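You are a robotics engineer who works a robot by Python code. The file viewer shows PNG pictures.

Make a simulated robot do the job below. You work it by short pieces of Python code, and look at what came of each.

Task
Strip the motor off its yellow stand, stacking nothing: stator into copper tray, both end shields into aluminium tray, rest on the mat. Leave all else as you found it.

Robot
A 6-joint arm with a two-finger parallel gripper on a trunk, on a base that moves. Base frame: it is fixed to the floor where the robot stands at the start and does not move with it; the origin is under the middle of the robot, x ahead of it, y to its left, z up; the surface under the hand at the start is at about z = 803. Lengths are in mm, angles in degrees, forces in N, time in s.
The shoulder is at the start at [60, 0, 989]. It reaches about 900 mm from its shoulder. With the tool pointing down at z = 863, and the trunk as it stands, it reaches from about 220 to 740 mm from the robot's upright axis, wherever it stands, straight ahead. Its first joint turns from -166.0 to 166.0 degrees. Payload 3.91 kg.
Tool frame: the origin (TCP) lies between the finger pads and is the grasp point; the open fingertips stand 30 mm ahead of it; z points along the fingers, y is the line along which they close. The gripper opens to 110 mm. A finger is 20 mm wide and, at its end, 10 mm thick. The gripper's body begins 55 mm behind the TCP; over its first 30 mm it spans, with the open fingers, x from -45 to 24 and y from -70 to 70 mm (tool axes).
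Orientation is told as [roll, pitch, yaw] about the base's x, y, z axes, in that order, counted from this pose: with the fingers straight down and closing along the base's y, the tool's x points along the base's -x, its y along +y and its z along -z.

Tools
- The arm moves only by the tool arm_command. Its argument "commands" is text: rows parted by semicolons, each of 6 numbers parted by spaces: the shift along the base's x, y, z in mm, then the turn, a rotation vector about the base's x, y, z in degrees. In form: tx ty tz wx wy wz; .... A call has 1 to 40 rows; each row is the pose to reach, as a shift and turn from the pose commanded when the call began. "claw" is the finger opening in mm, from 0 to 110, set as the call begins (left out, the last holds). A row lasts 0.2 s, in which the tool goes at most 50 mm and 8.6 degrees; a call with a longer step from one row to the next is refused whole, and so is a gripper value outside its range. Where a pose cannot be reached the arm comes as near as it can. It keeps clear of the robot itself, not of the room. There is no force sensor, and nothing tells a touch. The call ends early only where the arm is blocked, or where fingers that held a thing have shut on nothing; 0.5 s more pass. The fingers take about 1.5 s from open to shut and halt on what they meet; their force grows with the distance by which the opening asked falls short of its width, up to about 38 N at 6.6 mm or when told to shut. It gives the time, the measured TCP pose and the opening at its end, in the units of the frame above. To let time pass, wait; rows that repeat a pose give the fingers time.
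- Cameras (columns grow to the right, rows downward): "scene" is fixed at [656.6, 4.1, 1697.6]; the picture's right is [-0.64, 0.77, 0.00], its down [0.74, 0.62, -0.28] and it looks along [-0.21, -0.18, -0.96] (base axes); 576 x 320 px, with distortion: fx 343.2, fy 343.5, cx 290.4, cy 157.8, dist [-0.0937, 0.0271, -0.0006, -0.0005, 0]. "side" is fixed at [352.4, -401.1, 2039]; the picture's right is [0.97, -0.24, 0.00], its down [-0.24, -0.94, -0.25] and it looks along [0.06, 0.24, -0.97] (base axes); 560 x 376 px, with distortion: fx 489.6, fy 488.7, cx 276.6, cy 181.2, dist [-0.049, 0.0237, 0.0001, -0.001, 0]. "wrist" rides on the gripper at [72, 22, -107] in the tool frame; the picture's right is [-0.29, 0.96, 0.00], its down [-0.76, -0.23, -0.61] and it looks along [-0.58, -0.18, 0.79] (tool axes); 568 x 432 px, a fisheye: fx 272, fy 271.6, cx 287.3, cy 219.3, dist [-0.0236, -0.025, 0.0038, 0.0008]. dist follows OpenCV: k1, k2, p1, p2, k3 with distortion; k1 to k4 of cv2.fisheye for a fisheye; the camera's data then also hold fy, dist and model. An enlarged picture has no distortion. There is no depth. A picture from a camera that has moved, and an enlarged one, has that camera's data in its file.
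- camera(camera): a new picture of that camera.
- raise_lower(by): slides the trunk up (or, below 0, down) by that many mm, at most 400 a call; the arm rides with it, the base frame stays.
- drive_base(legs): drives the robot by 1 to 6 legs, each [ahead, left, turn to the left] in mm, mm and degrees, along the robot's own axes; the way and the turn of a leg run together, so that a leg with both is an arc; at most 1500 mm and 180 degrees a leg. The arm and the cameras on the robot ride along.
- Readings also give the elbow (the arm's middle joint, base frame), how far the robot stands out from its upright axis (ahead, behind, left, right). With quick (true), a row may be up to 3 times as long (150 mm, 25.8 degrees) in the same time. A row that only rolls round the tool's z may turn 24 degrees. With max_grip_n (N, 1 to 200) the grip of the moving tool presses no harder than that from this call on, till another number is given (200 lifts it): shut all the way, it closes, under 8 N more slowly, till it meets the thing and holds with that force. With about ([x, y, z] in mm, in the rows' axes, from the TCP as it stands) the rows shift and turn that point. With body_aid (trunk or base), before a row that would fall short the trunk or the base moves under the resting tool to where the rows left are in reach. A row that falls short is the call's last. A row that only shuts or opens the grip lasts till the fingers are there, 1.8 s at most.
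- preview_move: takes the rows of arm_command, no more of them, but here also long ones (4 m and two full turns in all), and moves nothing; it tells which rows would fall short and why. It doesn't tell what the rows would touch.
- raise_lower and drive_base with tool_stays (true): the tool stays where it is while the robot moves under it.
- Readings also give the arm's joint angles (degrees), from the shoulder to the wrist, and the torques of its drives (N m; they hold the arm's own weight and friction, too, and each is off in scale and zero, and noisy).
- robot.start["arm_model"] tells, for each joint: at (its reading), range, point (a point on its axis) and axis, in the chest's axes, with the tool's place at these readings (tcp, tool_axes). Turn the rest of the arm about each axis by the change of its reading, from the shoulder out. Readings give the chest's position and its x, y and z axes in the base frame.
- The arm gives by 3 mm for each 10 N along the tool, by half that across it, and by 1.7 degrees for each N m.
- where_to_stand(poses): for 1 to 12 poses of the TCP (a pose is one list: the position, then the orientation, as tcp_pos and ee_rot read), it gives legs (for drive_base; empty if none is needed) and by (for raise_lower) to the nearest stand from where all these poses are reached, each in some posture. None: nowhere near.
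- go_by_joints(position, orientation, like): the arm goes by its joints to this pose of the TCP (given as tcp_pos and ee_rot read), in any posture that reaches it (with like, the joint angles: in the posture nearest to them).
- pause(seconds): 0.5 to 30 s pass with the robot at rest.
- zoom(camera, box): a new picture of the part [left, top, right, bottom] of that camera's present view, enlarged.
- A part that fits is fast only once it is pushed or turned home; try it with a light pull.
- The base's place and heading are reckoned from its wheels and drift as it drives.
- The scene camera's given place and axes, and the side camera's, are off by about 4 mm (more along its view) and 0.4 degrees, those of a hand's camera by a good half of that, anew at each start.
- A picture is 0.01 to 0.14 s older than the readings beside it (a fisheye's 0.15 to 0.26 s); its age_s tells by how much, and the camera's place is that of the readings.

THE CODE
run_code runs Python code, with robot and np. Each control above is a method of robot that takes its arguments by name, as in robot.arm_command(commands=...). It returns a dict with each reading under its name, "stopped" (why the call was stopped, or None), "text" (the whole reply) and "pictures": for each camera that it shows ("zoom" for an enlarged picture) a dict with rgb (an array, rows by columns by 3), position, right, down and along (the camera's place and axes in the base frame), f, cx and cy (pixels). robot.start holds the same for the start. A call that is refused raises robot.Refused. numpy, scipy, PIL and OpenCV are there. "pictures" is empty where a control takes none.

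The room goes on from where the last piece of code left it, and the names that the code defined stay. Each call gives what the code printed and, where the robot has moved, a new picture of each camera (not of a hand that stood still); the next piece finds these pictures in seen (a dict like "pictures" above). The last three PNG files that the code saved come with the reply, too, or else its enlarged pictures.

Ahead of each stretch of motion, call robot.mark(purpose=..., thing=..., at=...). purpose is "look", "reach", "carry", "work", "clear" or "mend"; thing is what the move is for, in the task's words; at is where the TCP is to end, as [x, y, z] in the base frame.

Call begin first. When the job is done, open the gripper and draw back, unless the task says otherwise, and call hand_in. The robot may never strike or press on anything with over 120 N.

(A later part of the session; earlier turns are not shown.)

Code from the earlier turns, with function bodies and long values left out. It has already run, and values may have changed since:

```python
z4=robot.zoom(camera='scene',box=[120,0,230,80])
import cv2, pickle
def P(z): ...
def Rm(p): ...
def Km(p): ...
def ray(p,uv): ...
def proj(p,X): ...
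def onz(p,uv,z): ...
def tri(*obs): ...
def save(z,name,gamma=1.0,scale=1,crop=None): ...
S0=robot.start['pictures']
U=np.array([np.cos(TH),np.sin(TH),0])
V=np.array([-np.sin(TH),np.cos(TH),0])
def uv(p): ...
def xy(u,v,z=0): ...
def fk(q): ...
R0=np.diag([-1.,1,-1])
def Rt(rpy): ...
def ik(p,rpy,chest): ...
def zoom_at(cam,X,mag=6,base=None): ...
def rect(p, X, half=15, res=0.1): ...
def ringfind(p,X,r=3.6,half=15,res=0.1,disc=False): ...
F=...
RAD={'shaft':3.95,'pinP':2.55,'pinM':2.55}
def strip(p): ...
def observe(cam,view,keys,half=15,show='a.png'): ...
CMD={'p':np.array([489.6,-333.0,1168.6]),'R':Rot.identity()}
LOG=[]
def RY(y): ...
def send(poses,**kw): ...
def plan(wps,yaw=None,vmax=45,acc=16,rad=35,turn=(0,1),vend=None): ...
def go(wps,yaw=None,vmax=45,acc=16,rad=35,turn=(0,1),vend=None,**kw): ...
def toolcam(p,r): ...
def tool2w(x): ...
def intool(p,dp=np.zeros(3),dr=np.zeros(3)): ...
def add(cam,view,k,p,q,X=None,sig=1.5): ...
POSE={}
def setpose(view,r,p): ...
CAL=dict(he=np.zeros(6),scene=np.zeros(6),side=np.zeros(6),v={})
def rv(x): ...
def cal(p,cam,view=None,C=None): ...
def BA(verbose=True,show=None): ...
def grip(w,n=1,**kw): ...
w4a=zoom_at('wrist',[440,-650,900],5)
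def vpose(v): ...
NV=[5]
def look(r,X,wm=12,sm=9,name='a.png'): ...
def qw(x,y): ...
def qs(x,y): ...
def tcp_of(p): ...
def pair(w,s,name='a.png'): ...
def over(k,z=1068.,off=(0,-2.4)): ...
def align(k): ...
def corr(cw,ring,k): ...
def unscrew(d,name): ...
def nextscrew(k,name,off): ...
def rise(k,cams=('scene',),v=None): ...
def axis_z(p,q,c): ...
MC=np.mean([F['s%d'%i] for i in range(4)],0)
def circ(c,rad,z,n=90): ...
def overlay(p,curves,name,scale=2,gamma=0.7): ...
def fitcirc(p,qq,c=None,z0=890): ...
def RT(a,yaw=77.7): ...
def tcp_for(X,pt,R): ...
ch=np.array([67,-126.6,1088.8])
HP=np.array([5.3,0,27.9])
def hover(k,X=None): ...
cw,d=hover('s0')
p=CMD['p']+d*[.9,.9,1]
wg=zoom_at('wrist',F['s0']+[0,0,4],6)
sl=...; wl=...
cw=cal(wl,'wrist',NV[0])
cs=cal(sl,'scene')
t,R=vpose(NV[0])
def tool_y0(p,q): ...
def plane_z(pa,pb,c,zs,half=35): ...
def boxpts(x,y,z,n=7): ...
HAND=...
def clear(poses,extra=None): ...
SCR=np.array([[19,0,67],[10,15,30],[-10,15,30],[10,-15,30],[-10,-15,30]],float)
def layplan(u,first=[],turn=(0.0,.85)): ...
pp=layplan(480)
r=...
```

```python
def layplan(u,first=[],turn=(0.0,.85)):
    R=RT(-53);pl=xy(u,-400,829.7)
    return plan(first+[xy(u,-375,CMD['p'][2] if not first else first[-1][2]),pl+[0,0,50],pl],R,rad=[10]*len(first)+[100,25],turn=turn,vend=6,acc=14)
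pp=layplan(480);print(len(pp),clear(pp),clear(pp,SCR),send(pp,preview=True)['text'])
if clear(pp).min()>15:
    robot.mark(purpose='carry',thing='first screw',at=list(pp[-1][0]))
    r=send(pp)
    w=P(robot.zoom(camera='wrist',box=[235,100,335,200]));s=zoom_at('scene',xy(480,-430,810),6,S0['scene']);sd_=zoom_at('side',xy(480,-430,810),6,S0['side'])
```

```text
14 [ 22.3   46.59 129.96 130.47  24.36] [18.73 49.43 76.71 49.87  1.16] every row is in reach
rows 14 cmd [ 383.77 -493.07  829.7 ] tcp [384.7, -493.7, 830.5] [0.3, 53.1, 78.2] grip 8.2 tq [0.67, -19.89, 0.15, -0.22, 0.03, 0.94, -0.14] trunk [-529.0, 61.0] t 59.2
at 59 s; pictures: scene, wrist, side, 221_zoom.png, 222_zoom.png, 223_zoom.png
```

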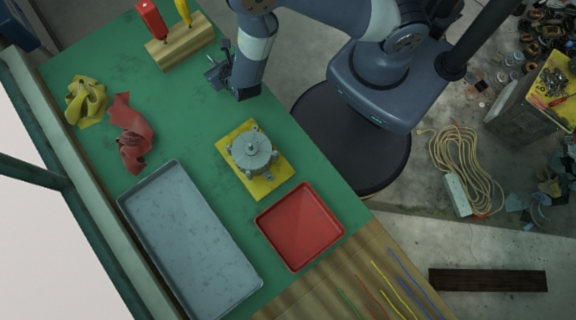

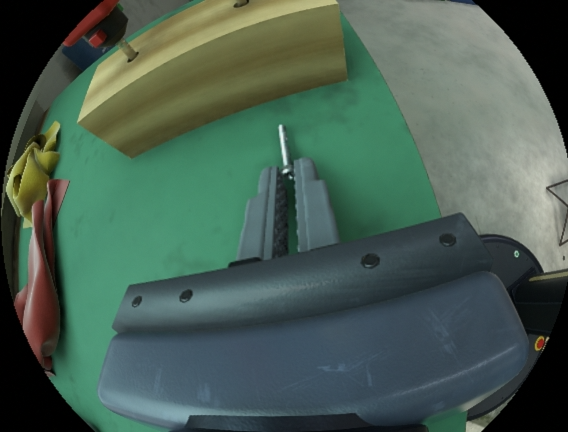

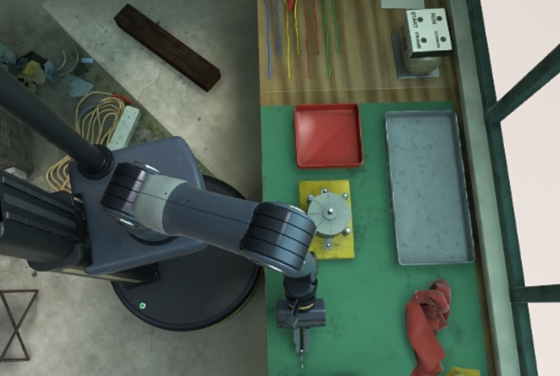

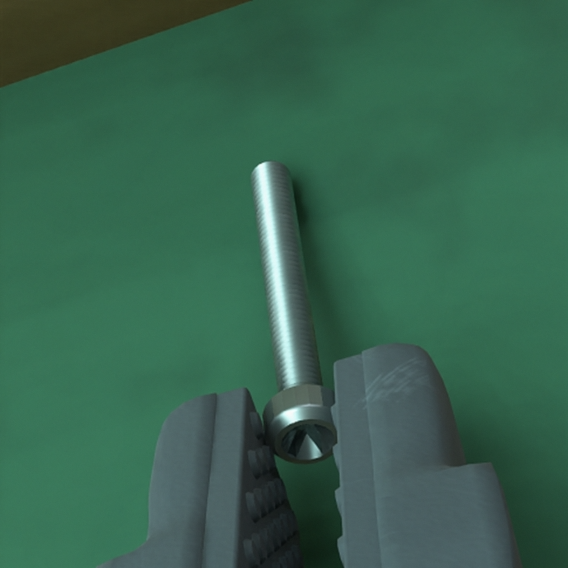

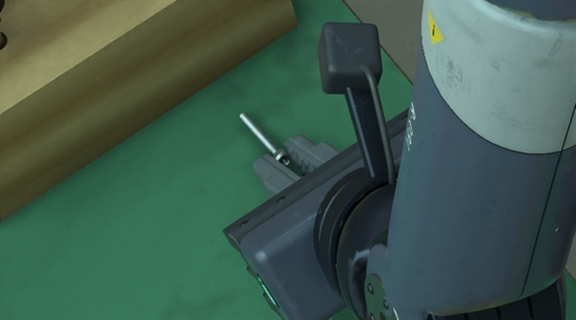

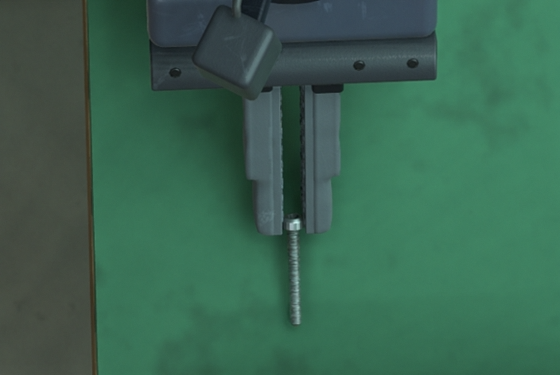

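```python
robot.mark(purpose='clear',thing='first screw',at=list(CMD['p']))
r=grip(22)
wrel=P(robot.zoom(camera='wrist',box=[205,90,365,250]));save(wrel,'b.png',0.7)
OFF=np.array([-0.3,-0.5,0.6])
def toscrew(k,name):
    R=RT(20);pk=tcp_for(F[k]+[0,0,1.6],HP,R)-OFF
    pp=plan([CMD['p']+[0,0,55]+10*V,CMD['p']+[0,0,150]+50*V,pk+[0,0,62],pk+[0,0,12]],R,rad=[25,80,40],turn=(.08,.85),vend=7,acc=16)
    print(len(pp),clear(pp),clear(pp,SCR[1:]))
    assert clear(pp).min()>15
    robot.mark(purpose='reach',thing=name,at=list(pk))
    return send(pp)
r=toscrew('s1','second screw')
cw,d=hover('s1')
save(zoom_at('side',xy(520,-430,810),5,S0['side']),'c.png',.7)
```

```text
rows 1 cmd [ 383.77 -493.07  829.7 ] tcp [384.7, -493.2, 830.1] [0.3, 53.1, 77.6] grip 21.9 tq [0.46, -19.16, -0.07, -0.47, -0.07, 1.0, -0.13] trunk [-529.0, 61.0] t 59.7  
14 [ 33.26  45.   132.49 133.01  38.34] [ 4.91 32.74 93.86 88.11 15.14]
rows 14 cmd [ 487.75 -182.07  937.52] tcp [486.6, -179.7, 939.9] [0.0, -19.8, 77.7] grip 21.9 tq [0.1, -14.7, 0.09, -3.37, 0.52, 0.21, -0.11] trunk [-529.0, 61.0] t 62.9  
view 15 pose [ 486.83 -179.57  938.98] off [-0.91  2.5   1.45] rot err [-0.09 -0.01  0.01] 
head [ 487.22 -180.21  900.34] 38 grip pt [ 487.81 -175.16  910.94] d [ -0.59  -5.06 -12.85] uv [  0.5   -5.07 -10.6 ]
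at 63 s; pictures: scene, wrist, side, b.png, a.png, c.png
```

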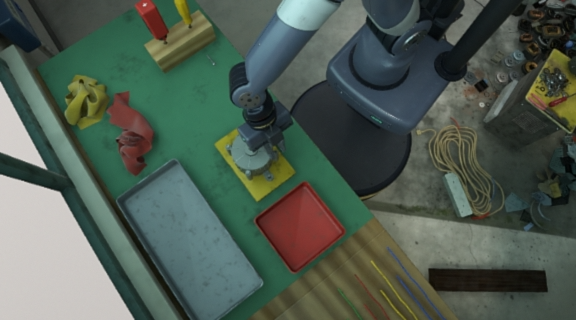

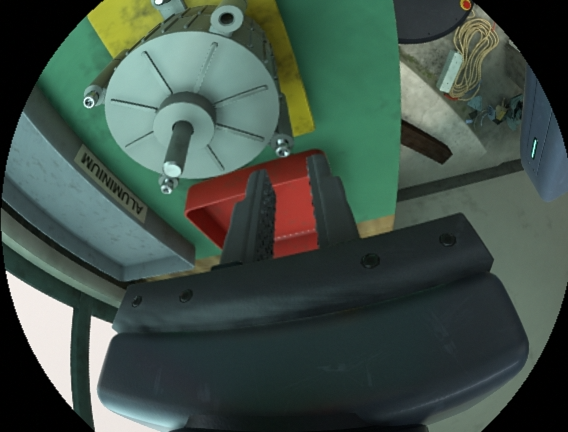

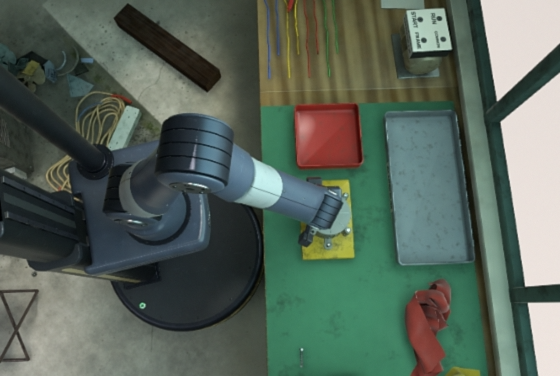

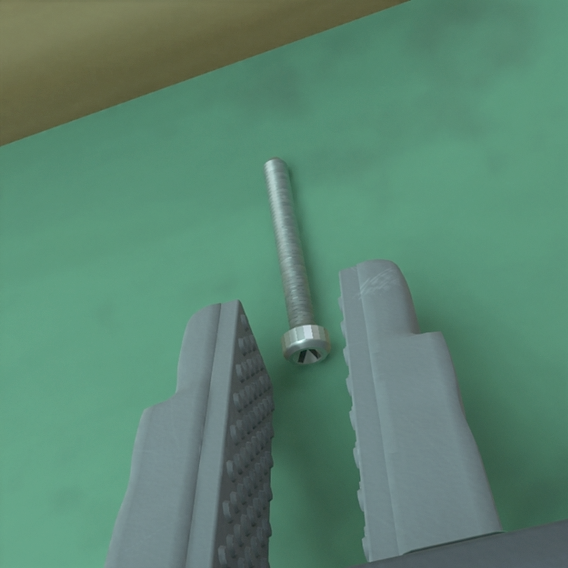

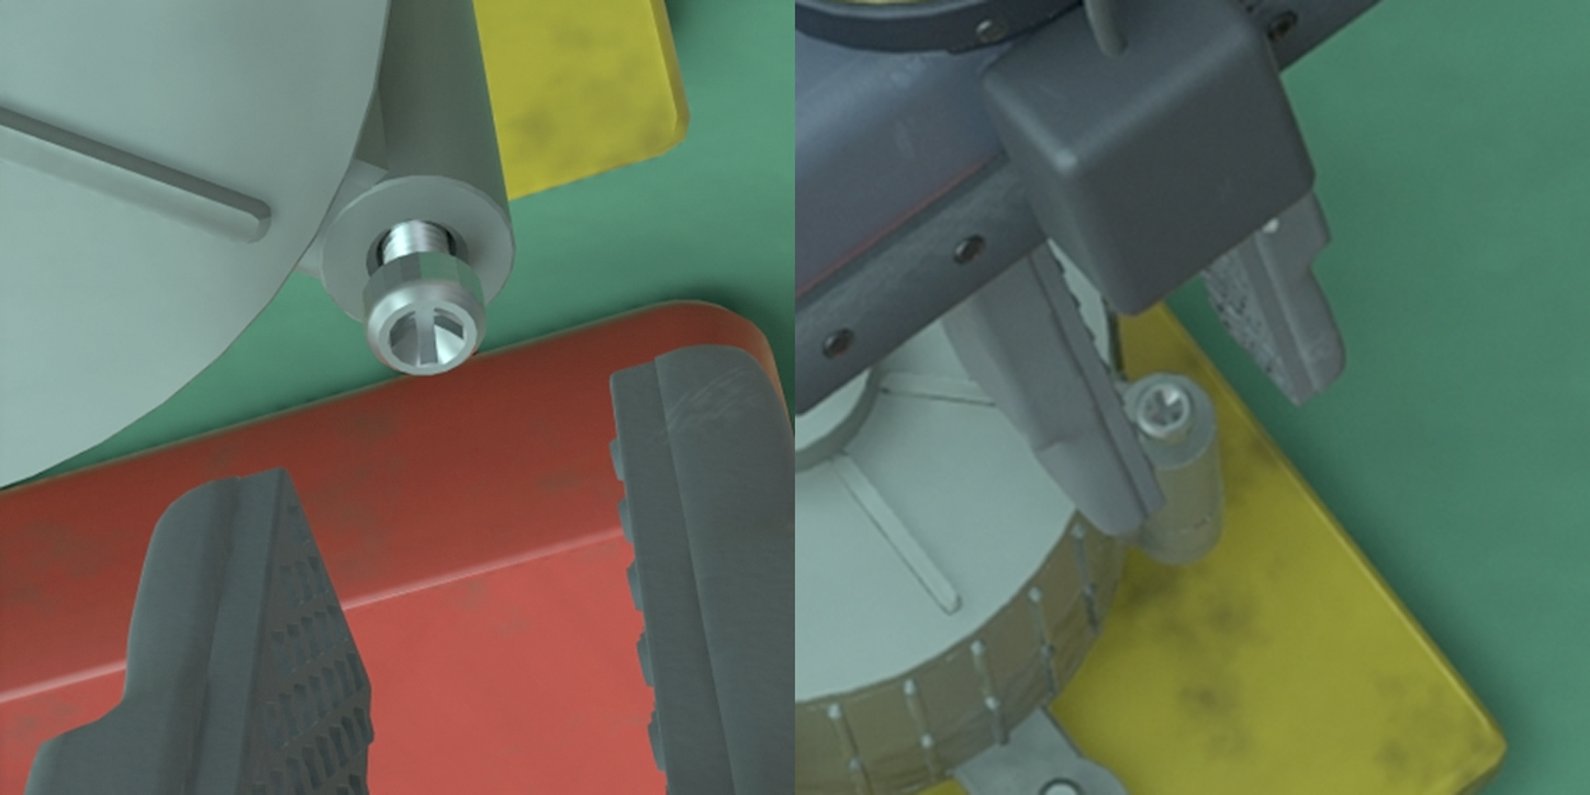

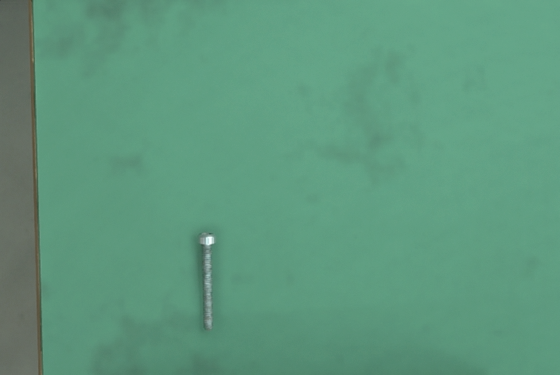

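```python
def check(k):
    X=F[k]+[0,0,3.85];w=zoom_at('wrist',X+[0,0,5],6);print('tcp by cam',tcp_of(w));cw=cal(w,'wrist',NV[0]);cs=cal(zoom_at('scene',X,9,S0['scene']),'scene')
    a=ringfind(cw,X,3.3,half=10);b=ringfind(cs,X,3.3,half=10);print('wrist',a[0],a[2],'scene',b[0],b[2],'tri',tri((cw,a[1]),(cs,b[1])),'was',X)
    save(np.hstack([a[3],b[3]]),'b.png',.7,3);return a[0],b[0]
check('s1');
for k in('s2','s3'): check(k)
```

```text
tcp by cam [ 487.07 -179.43  938.05]
wrist [ 487.22 -180.21  900.34] 37.955875 scene [ 489.32 -178.01  900.34] 20.893349 tri (array([ 488.45, -178.37,  897.92]), array([0.41, 0.41])) was [ 488.42 -178.11  900.34]
tcp by cam [ 487.07 -179.43  938.05]
wrist [ 566.58 -197.26  900.34] 80.3919 scene [ 570.18 -195.96  900.34] 80.822136 tri (array([ 569.54, -196.04,  897.98]), array([0.63, 0.63])) was [ 570.48 -196.06  900.34]
tcp by cam [ 487.07 -179.43  938.05]
wrist [ 549.41 -277.38  900.32] 120.25687 scene [ 552.51 -278.08  900.32] 78.75705 tri (array([ 551.99, -278.09,  897.97]), array([0.8, 0.8])) was [ 552.61 -278.18  900.32]
at 63 s; pictures: b.png
```

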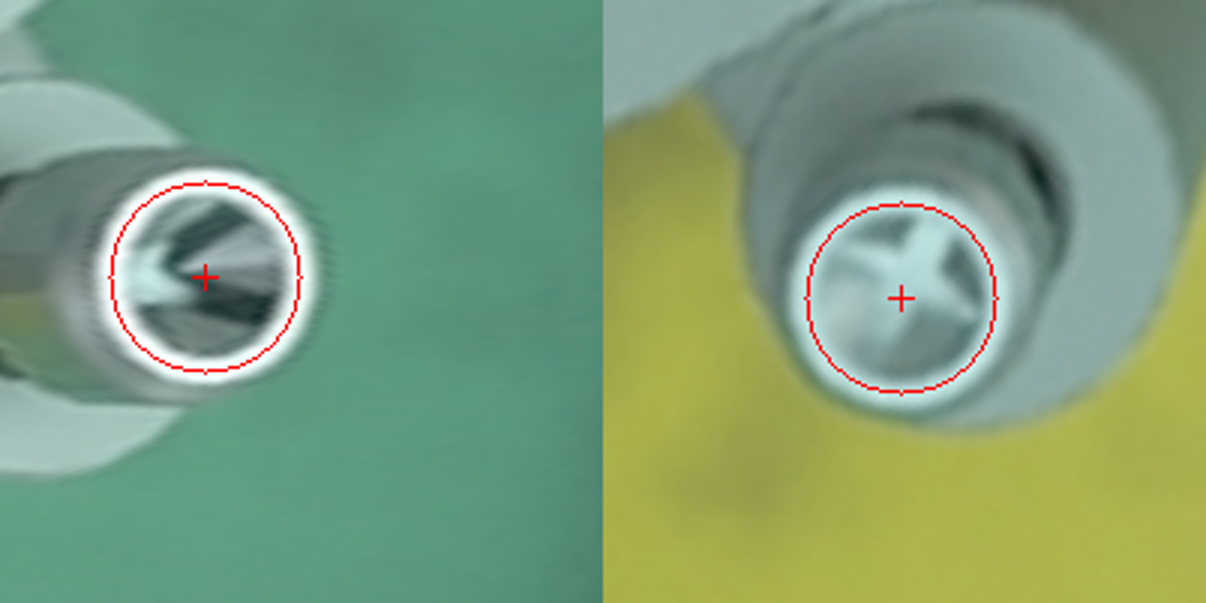

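```python
H={'s1':F['s1']+[0.24,0.2,3.85],'s2':F['s2']+[-0.39,0.04,3.85],'s3':F['s3']+[-0.3,0.09,3.85],'shaft':F['shaft'].copy(),'pinM':F['pinM'].copy()}
def locate(keys,v=None):
    v=v or NV[0];A=np.zeros((3,3));b=np.zeros(3);L=[];ims=[];base=robot.camera(camera='wrist')['pictures']['wrist']
    for k in keys:
        X=H[k];cw=cal(zoom_at('wrist',X,7,base),'wrist',v);Y,q,s,im=ringfind(cw,X,RAD.get(k,3.3),half=11,disc=k in RAD);ims.append(im)
        o,dd=ray(cw,q);M=np.eye(3)-np.outer(dd,dd);A+=M;b+=M@(X-o);L.append((k,M,X-o,s))
    dt=np.linalg.solve(A+np.eye(3)*0.02,b);print('dt',dt,[(k,round(np.linalg.norm(M@(e-dt)),2),round(s)) for k,M,e,s in L]);save(np.hstack(ims),'b.png',.7,1.5)
    t=POSE[v][0]+dt;print('true tcp',t,'off',t-CMD['p']);return t
t=locate(['s1','s2','s3','shaft'])
print(r['joint angles'],r['chest position']);T=fk(r['joint angles']);print(T[:3,3]+ch)
for c,R_,rr in LOG[-8:]: print(c,np.array(rr['tcp_pos'])-c,fk(rr['joint angles'])[:3,3]+ch-c,rr['chest position'])
```

```text
dt [ 0.22 -0.69  3.13] [('s1', np.float64(0.26), 38), ('s2', np.float64(0.22), 81), ('s3', np.float64(0.1), 120), ('shaft', np.float64(0.03), 73)]
true tcp [ 487.05 -180.26  942.1 ] off [-0.7   1.81  4.58]
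[19.6, 33.1, 0.0, 107.1, 28.1, 46.0, -118.1] [67.9, -126.0, 1087.6]
[ 486.17 -180.95  940.43]
[ 439.45 -637.9  1082.  ] [ 0.25 -0.1   3.2 ] [-0.18  1.59  2.99] [67.3, -126.9, 1088.5]
[ 469.63 -264.69  938.83] [-0.83 -0.51  1.27] [-1.53 -1.8   2.21] [67.9, -126.2, 1087.6]
[ 470.58 -264.78  925.31] [-0.78 -0.52  0.39] [-1.34 -0.95  1.88] [67.9, -126.2, 1087.6]
[ 470.58 -264.78  925.31] [-1.08 -0.42  0.09] [-1.38 -1.15  1.76] [67.7, -126.1, 1087.6]
[ 470.58 -264.78  989.31] [ 1.12 -0.62  0.69] [-0.62 -0.56  2.34] [67.8, -126.1, 1087.6]
[ 383.77 -493.07  829.7 ] [ 0.93 -0.63  0.8 ] [-0.7  -1.89  2.38] [67.9, -126.4, 1087.6]
[ 383.77 -493.07  829.7 ] [ 0.93 -0.13  0.4 ] [-0.3  -1.56  2.23] [67.9, -126.4, 1087.6]
[ 487.75 -182.07  937.52] [-1.15  2.37  2.38] [-1.58  1.12  2.91] [67.9, -126.0, 1087.6]
at 63 s; pictures: b.png
```

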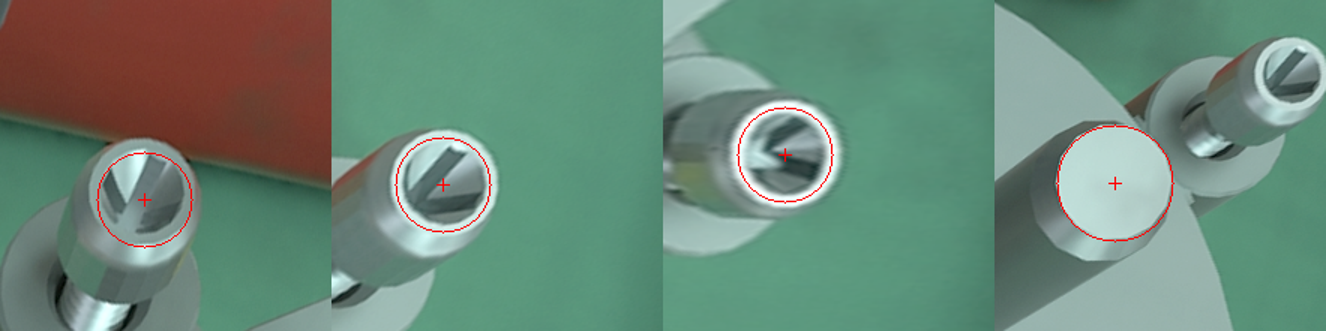

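```python
print('first grip',tool_y0(wg,np.array((438,428))/1.5))
r=go([[488.6,-182.5,924.9]],vmax=7,acc=6,vend=3)
def here(keys,k):
    NV[0]+=1;w=P(robot.zoom(camera='wrist',box=[240,125,335,220]));setpose(NV[0],r,w);t=locate(keys)
    R=POSE[NV[0]][1];print('head top in tool',R.T@(H[k]-t),'corner z',(t+R@[10,0,30])[2]);save(w,'a.png',.7,1.3);return t
t=here(['s1','s2','s3','shaft'],'s1')
```

```text
first grip [ 4.05  0.   24.52]
rows 3 cmd [ 488.6 -182.5  924.9] tcp [488.2, -181.6, 926.4] [0.0, -19.8, 77.7] grip 21.9 tq [0.2, -15.79, 0.11, -2.86, 0.37, 0.31, -0.08] trunk [-529.0, 61.0] t 63.7  
dt [-0.29 -0.16  1.69] [('s1', np.float64(0.15), 36), ('s2', np.float64(0.02), 70), ('s3', np.float64(0.12), 115), ('shaft', np.float64(0.05), 66)]
true tcp [ 487.55 -181.53  927.8 ] off [-1.05  0.97  2.9 ]
head top in tool [ 5.79 -0.28 27.11] corner z 896.1888472460332
at 64 s; pictures: scene, wrist, side, b.png, a.png
```

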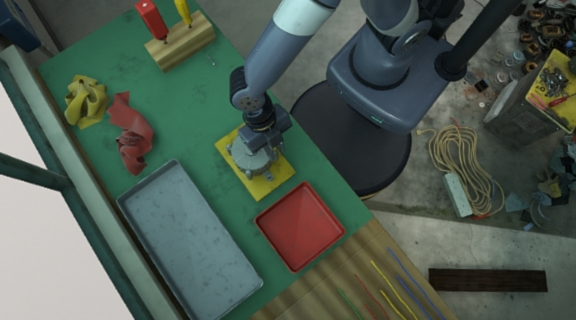

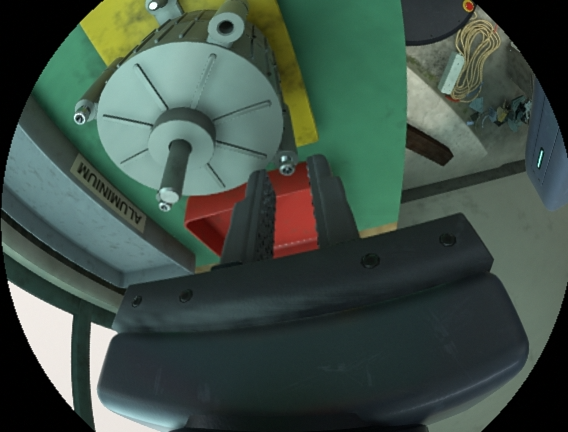

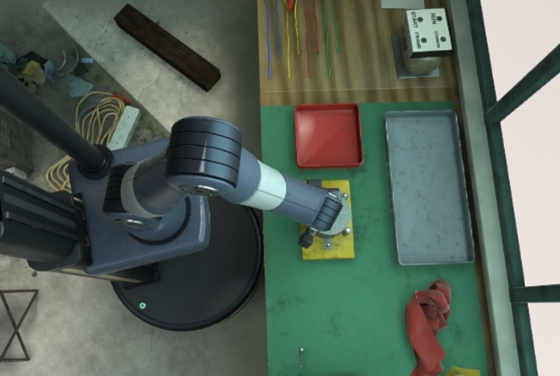

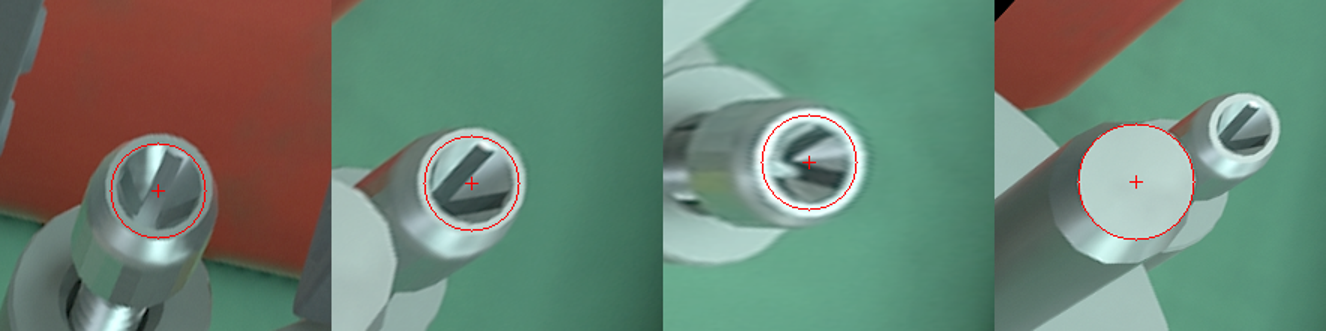

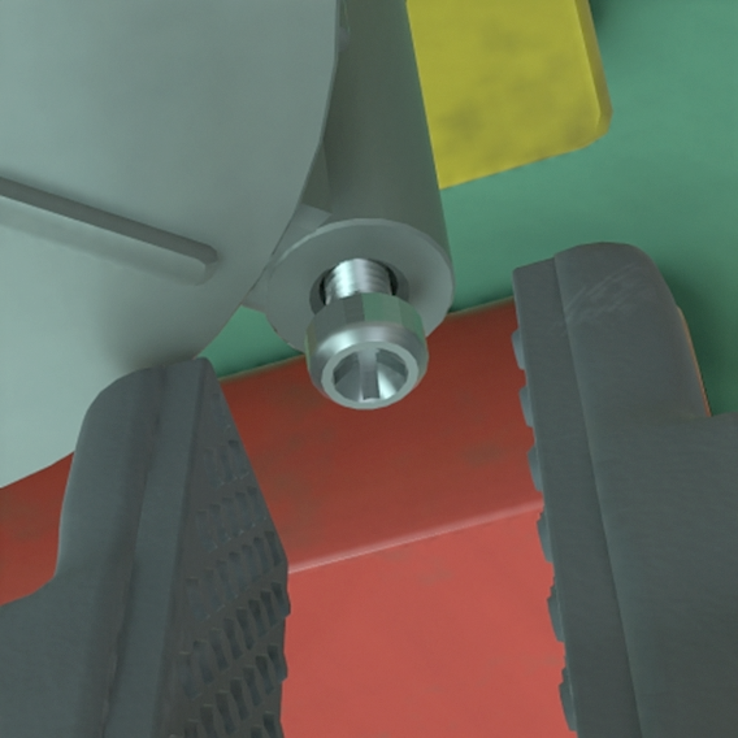

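```python
def pull_and_lay(dp,u,name):
    global r
    p=CMD['p']+dp
    r=send([(p,CMD['R'])]*(1 if not np.any(dp) else 3),claw=0);print('held',r['grip_width'])
    assert 6<r['grip_width']<10
    robot.mark(purpose='carry',thing=name,at=list(xy(u,-400,829.7)))
    p0,R0_=CMD['p'].copy(),CMD['R'];lift=[(p0+[0,0,z],R0_) for z in(6,18,36,56)]
    CMD['p']=lift[-1][0];pp=layplan(u,first=[p0+[0,0,78]],turn=(.03,.85));CMD['p']=p0
    print(clear(pp),clear(pp,SCR));assert clear(pp).min()>12
    r=send(lift+pp)
    w=P(robot.zoom(camera='wrist',box=[235,100,335,200]));save(w,'a.png',.7,1.3)
def layplan(u,first=[],turn=(0.0,.85)):
    R=RT(-53);pl=xy(u,-402,829.2)
    return plan(first+[xy(u,-378,CMD['p'][2] if not first else first[-1][2]),pl+[0,0,50],pl],R,rad=[20]*len(first)+[100,25],turn=turn,vend=6,acc=24)
pull_and_lay(np.array([0.2,-0.5,-1.4]),520,'second screw')
```

```text
rows 3 cmd [ 488.8 -183.   923.5] tcp [488.6, -181.8, 926.3] [-0.1, -19.9, 77.9] grip 8.5 tq [1.34, -13.36, 0.0, -3.23, 0.12, -0.19, -0.11] trunk [-529.0, 61.0] t 64.7  
held 8.5
[ 21.25  43.62 120.3  128.47  23.86] [27.92 37.04 47.15 60.61  0.66]
rows 18 cmd [ 422.43 -503.55  829.2 ] tcp [421.8, -503.4, 830.4] [-0.3, 52.9, 77.4] grip 8.2 tq [0.13, -20.64, 0.02, -0.9, -0.15, 1.03, -0.08] trunk [-529.0, 61.0] t 69.2
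at 69 s; pictures: scene, wrist, side, a.png
```

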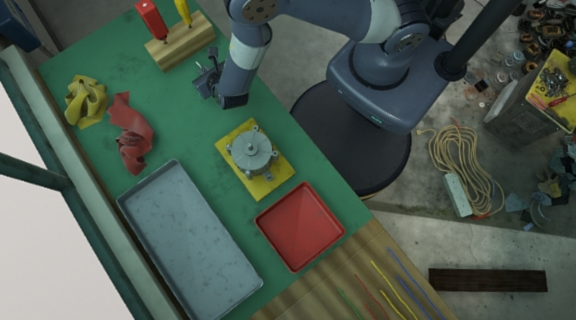

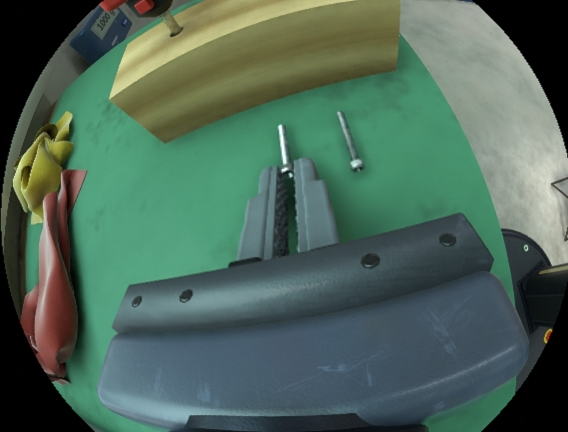

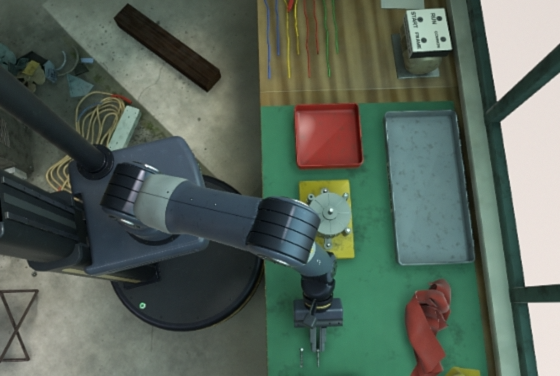

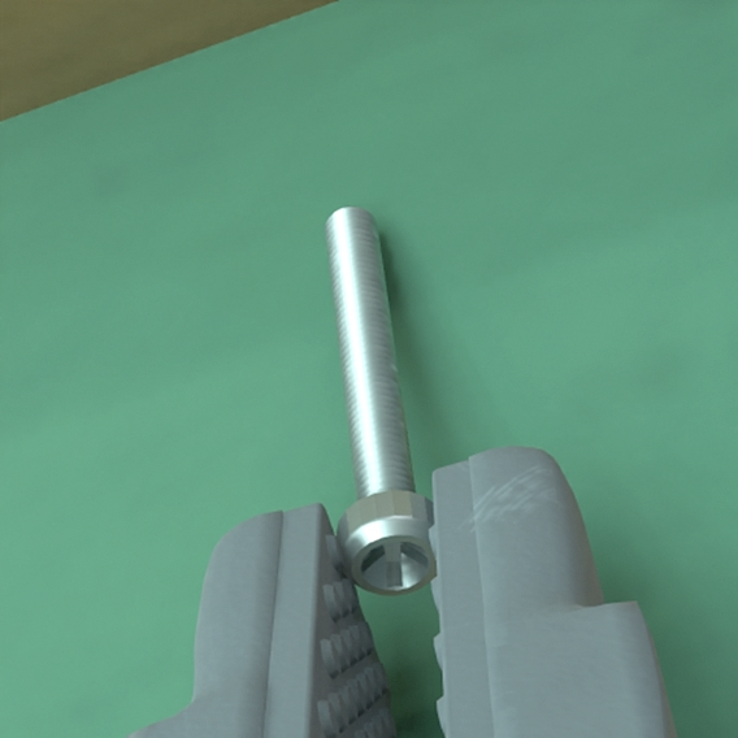

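```python
OFF=np.array([-0.3,0.5,1.8])
def toscrew(k,name,h=62):
    R=RT(20);pk=tcp_for(H[k]-[0,0,2.25],HP,R)-OFF;du=(pk-CMD['p'])@U
    pp=plan([CMD['p']+[0,0,55]+10*V,CMD['p']+[0,0,155]+50*V+du*.6*U,pk+[0,0,h],pk+[0,0,12]],R,rad=[25,80,40],turn=(.08,.85),vend=7,acc=16)
    print(len(pp),clear(pp),clear(pp,SCR[1:]))
    assert clear(pp).min()>15 and clear(pp,SCR[1:])[1]>20
    robot.mark(purpose='reach',thing=name,at=list(pk))
    return send(pp)
robot.mark(purpose='clear',thing='second screw',at=list(CMD['p']))
r=grip(22)
r=toscrew('s2','third screw',68)
t=here(['s2','s3','shaft'],'s2')
```

```text
rows 1 cmd [ 422.43 -503.55  829.2 ] tcp [421.7, -503.8, 830.4] [-0.3, 52.9, 77.5] grip 21.9 tq [0.21, -20.69, -0.01, -0.83, -0.06, 1.02, -0.1] trunk [-529.0, 61.0] t 69.9  
14 [ 32.73  43.8  116.27 131.11  38.43] [ 3.71 31.71 74.77 89.07 15.23]
rows 14 cmd [ 569.42 -200.98  936.32] tcp [568.3, -200.5, 937.7] [0.1, -19.8, 77.6] grip 21.9 tq [0.79, -18.57, -0.01, -3.7, 0.52, 0.16, -0.1] trunk [-529.0, 61.0] t 73.1  
dt [ 0.31 -0.07  2.76] [('s2', np.float64(0.54), 49), ('s3', np.float64(0.25), 76), ('shaft', np.float64(0.62), 26)]
true tcp [ 569.19 -200.43  940.55] off [-0.23  0.55  4.23]
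head top in tool [ 9.4   0.03 39.35] corner z 908.9327495763474
at 73 s; pictures: scene, wrist, side, b.png, a.png
```

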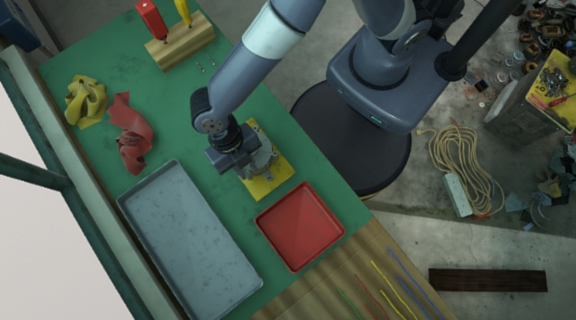

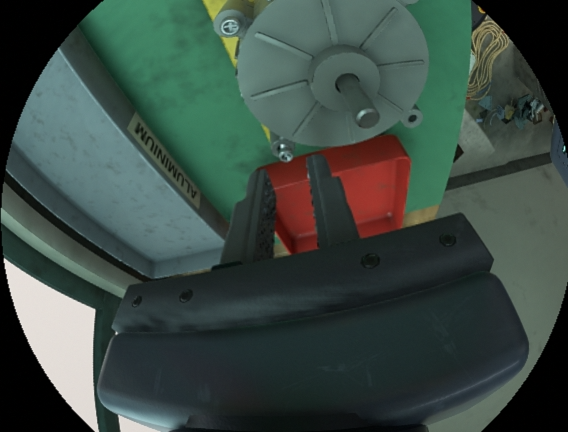

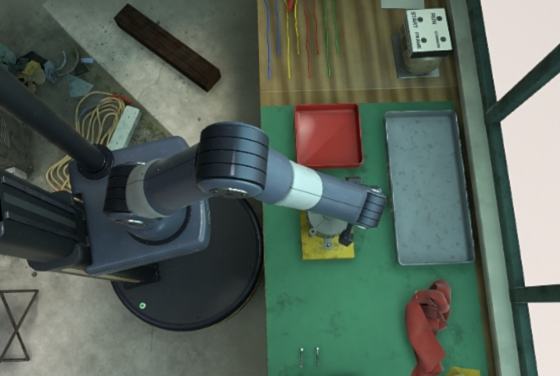

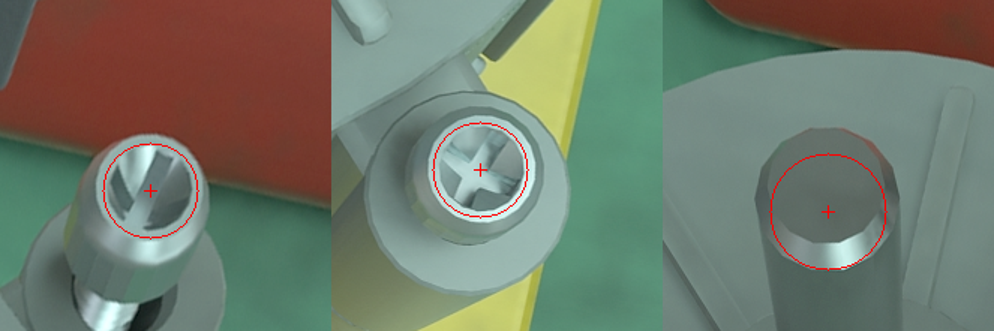

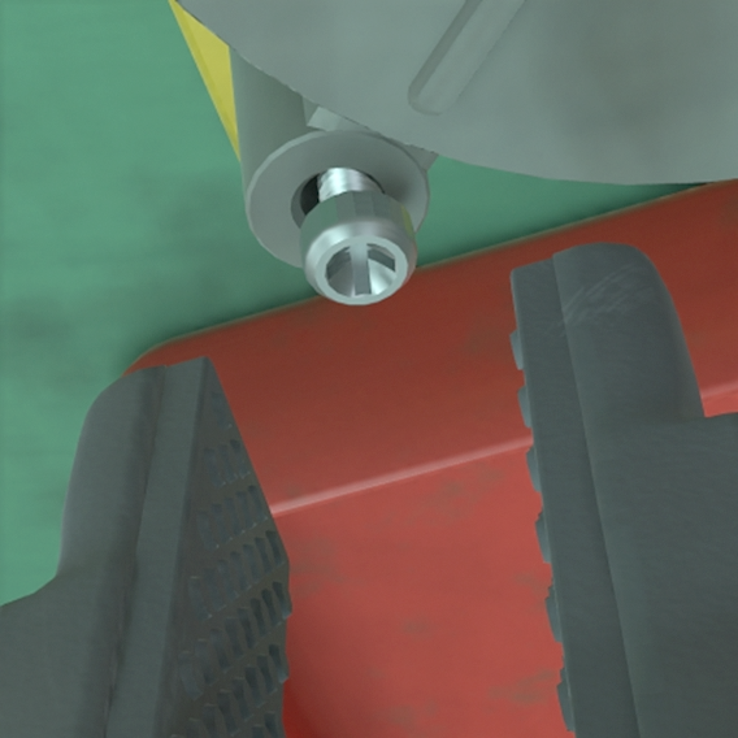

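```python
r=go([[CMD['p'][0]+0.5,CMD['p'][1]-0.2,924.2]],vmax=7,acc=6,vend=3)
t=here(['s2','s3'],'s2');hz=(POSE[NV[0]][1].T@(H['s2']-t))
if abs(hz[1])<1.2 and hz[2]<26.8 and 2<hz[0]<7: pull_and_lay(np.zeros(3),560,'third screw')
```

```text
rows 3 cmd [ 569.92 -201.18  924.2 ] tcp [569.0, -200.9, 925.6] [0.1, -19.8, 77.6] grip 21.9 tq [0.76, -18.66, 0.03, -3.94, 0.46, 0.19, -0.12] trunk [-529.0, 61.0] t 74.0  
dt [-0.31 -0.02  1.25] [('s2', np.float64(0.05), 44), ('s3', np.float64(0.04), 70)]
true tcp [ 569.14 -201.14  927.12] off [-0.78  0.04  2.92]
head top in tool [ 4.18  0.12 26.95] corner z 895.5028069916282
at 74 s; pictures: scene, wrist, side, b.png, a.png
```

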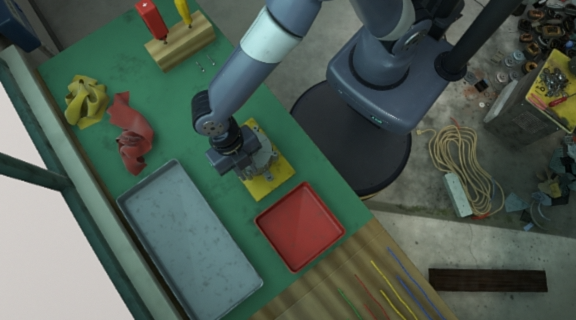

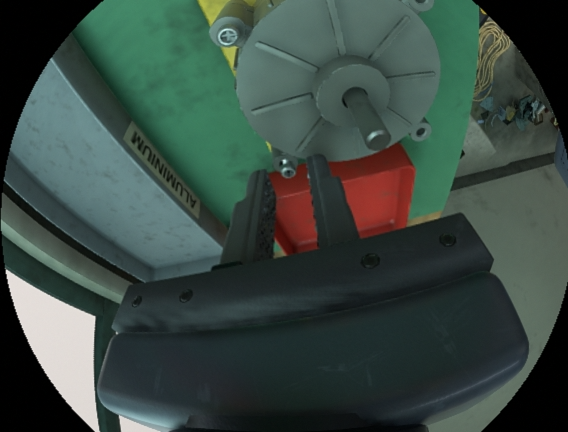

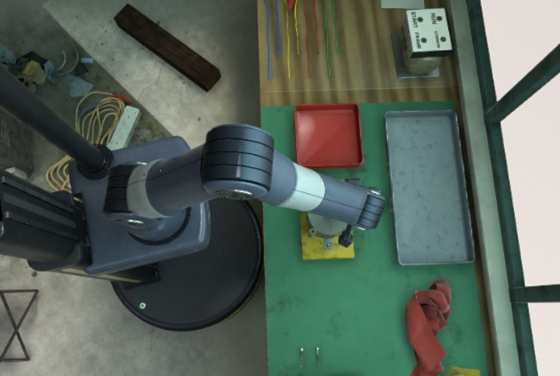

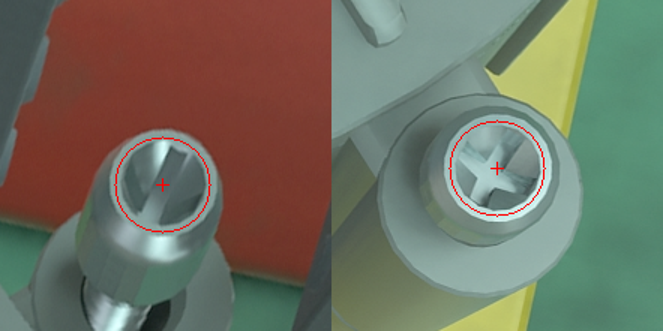

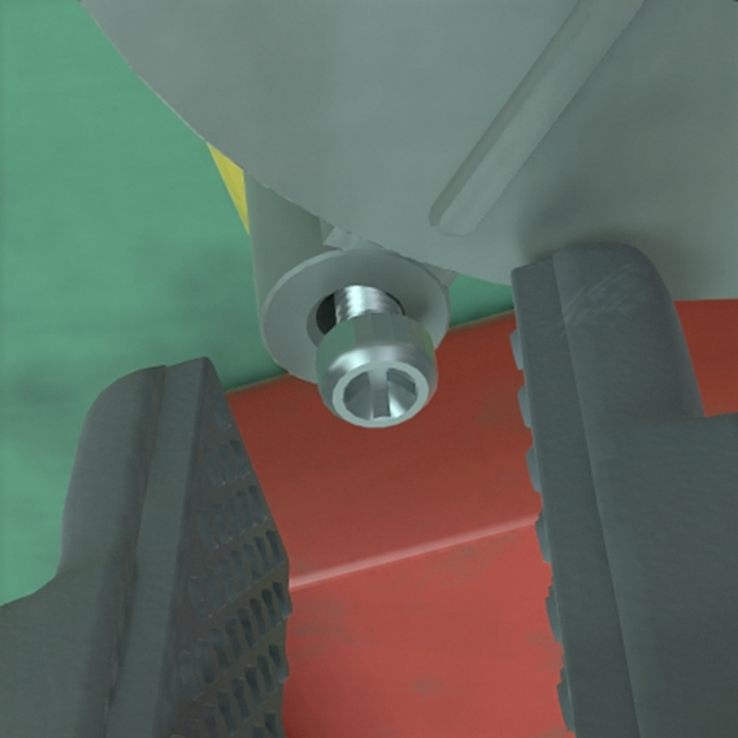

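```python
pull_and_lay(0.6*U+[0,0.2,-0.9],560,'third screw')
```

```text
rows 3 cmd [ 570.51 -201.11  923.3 ] tcp [569.3, -201.1, 925.1] [0.2, -20.1, 77.4] grip 8.5 tq [0.69, -17.15, 0.11, -3.55, 0.42, -0.27, -0.13] trunk [-529.0, 61.0] t 75.0  
held 8.5
[ 21.26  43.63 113.56 133.22  23.86] [27.77 34.13 33.03 88.2   0.66]
rows 18 cmd [ 461.51 -512.07  829.2 ] tcp [460.1, -512.0, 830.2] [-0.1, 53.2, 77.5] grip 8.0 tq [0.45, -21.6, -0.06, -1.44, -0.26, 0.8, -0.08] trunk [-529.0, 61.0] t 78.8
at 79 s; pictures: scene, wrist, side, a.png
```

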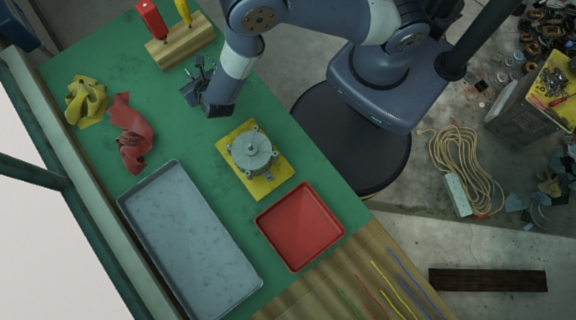

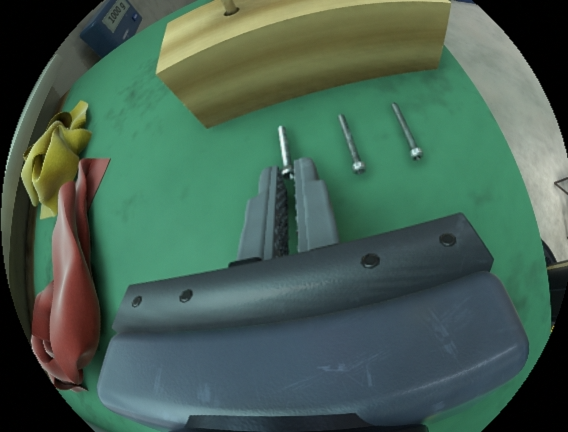

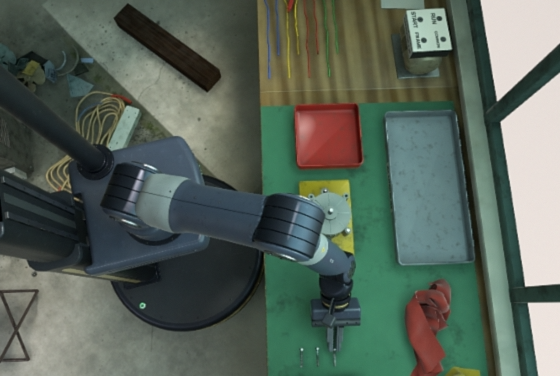

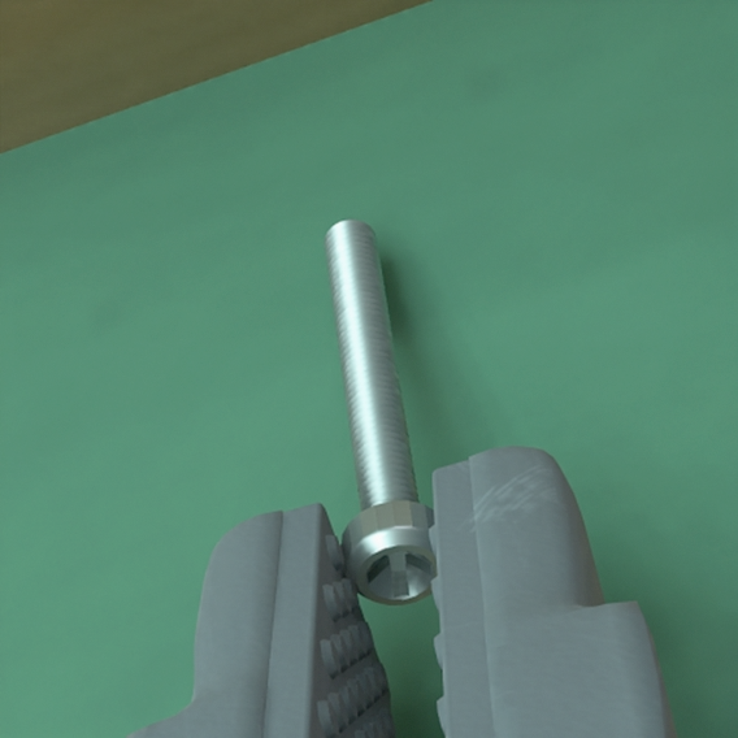

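```python
robot.mark(purpose='clear',thing='third screw',at=list(CMD['p']))
r=grip(22)
OFF=np.array([-0.8,0.0,2.4])
r=toscrew('s3','fourth screw',62)
t=here(['s3','pinM','shaft'],'s3')
```

```text
rows 1 cmd [ 461.51 -512.07  829.2 ] tcp [462.3, -510.8, 828.2] [0.0, 53.2, 77.5] grip 21.7 tq [0.41, -21.31, -0.01, -1.75, -0.17, 0.94, -0.1] trunk [-529.0, 61.0] t 79.6  
14 [ 30.37  44.65 102.58 130.6   35.46] [  3.09  32.36  70.45 105.33  12.26]
rows 14 cmd [ 552.14 -282.54  935.7 ] tcp [552.6, -281.0, 937.0] [0.1, -19.6, 77.7] grip 21.7 tq [0.41, -18.99, 0.13, -3.73, 0.46, 0.25, -0.11] trunk [-529.0, 61.0] t 82.8  
dt [-0.9   0.56  1.46] [('s3', np.float64(1.06), 55), ('pinM', np.float64(0.68), 21), ('shaft', np.float64(0.61), 36)]
true tcp [ 551.24 -280.39  937.85] off [-0.9   2.15  2.15]
head top in tool [10.28 -0.63 36.18] corner z 906.2391400263465
at 83 s; pictures: scene, wrist, side, b.png, a.png
```

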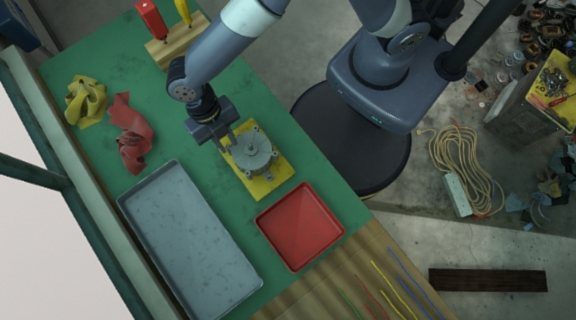

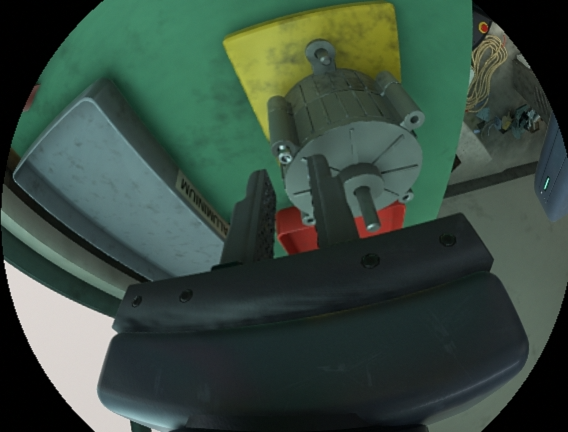

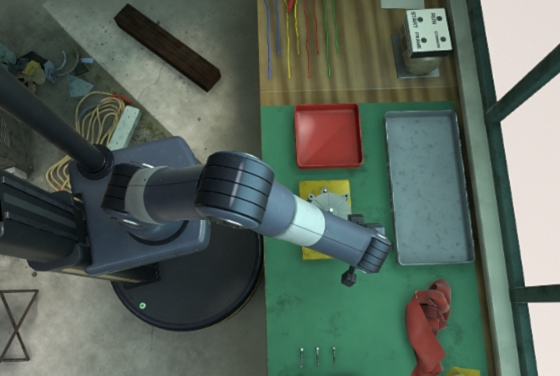

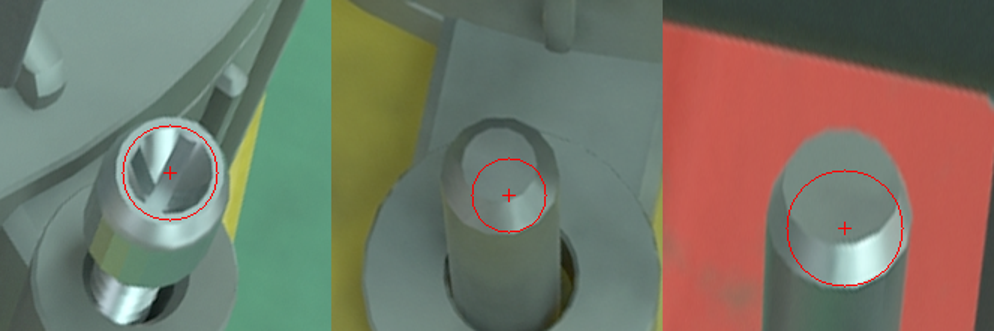

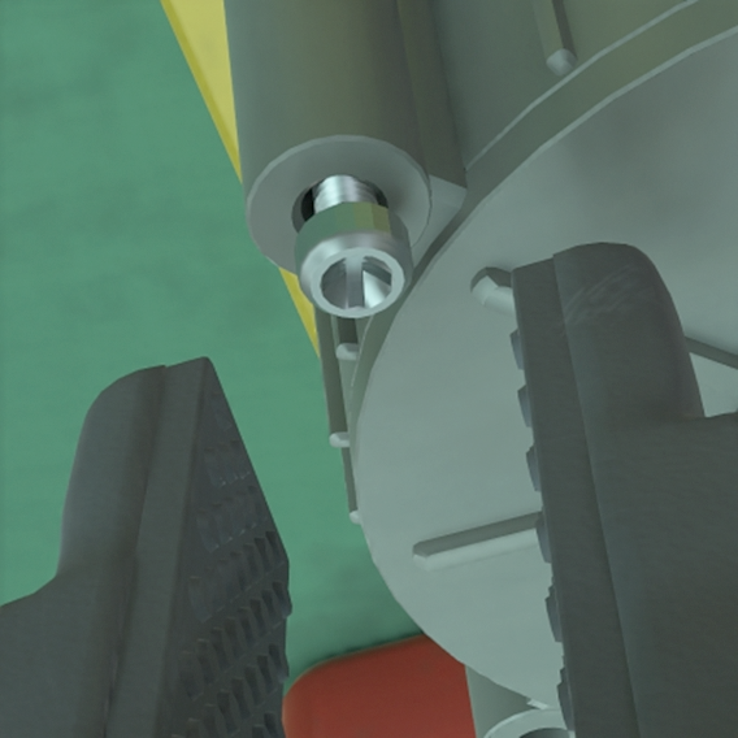

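```python
r=go([[CMD['p'][0]+0.6,CMD['p'][1]-0.3,923.4]],vmax=7,acc=6,vend=3)
w=P(robot.zoom(camera='wrist',box=[240,125,335,220]));NV[0]+=1;setpose(NV[0],r,w);save(w,'c.png',.7,1.3)
Y,q,s,im=ringfind(cal(w,'wrist',NV[0]),H['s3']-[0,0,1.2],3.3,half=10);hz=tool_y0(w,q);print(q*1.3,hz,s)
if abs(q[0]*1.3-377)<14 and 378<q[1]*1.3<425: pull_and_lay(np.zeros(3),600,'fourth screw')
```

```text
rows 3 cmd [ 552.74 -282.84  923.4 ] tcp [551.8, -282.9, 924.6] [0.2, -19.6, 77.7] grip 22.1 tq [-0.64, -18.72, 0.09, -3.29, 0.59, 0.23, -0.05] trunk [-529.0, 61.0] t 83.6  
[369.14 385.35] [ 6.71  0.   23.69] 54.183422
rows 1 cmd [ 552.74 -282.84  923.4 ] tcp [552.7, -282.3, 925.2] [0.3, -20.0, 77.8] grip 8.0 tq [0.87, -19.03, -0.13, -3.3, 0.38, 0.21, -0.15] trunk [-529.0, 61.0] t 84.8  
held 8.0
[ 21.3   43.75 106.05 147.87  23.86] [ 25.38  50.49  42.07 122.01   0.66]
rows 18 cmd [ 500.59 -520.59  829.2 ] tcp [500.2, -519.4, 831.6] [0.0, 53.1, 77.5] grip 7.9 tq [0.68, -23.23, -0.03, -2.51, -0.32, 0.77, -0.1] trunk [-529.0, 61.0] t 88.7
at 89 s; pictures: scene, wrist, side, c.png, a.png
```

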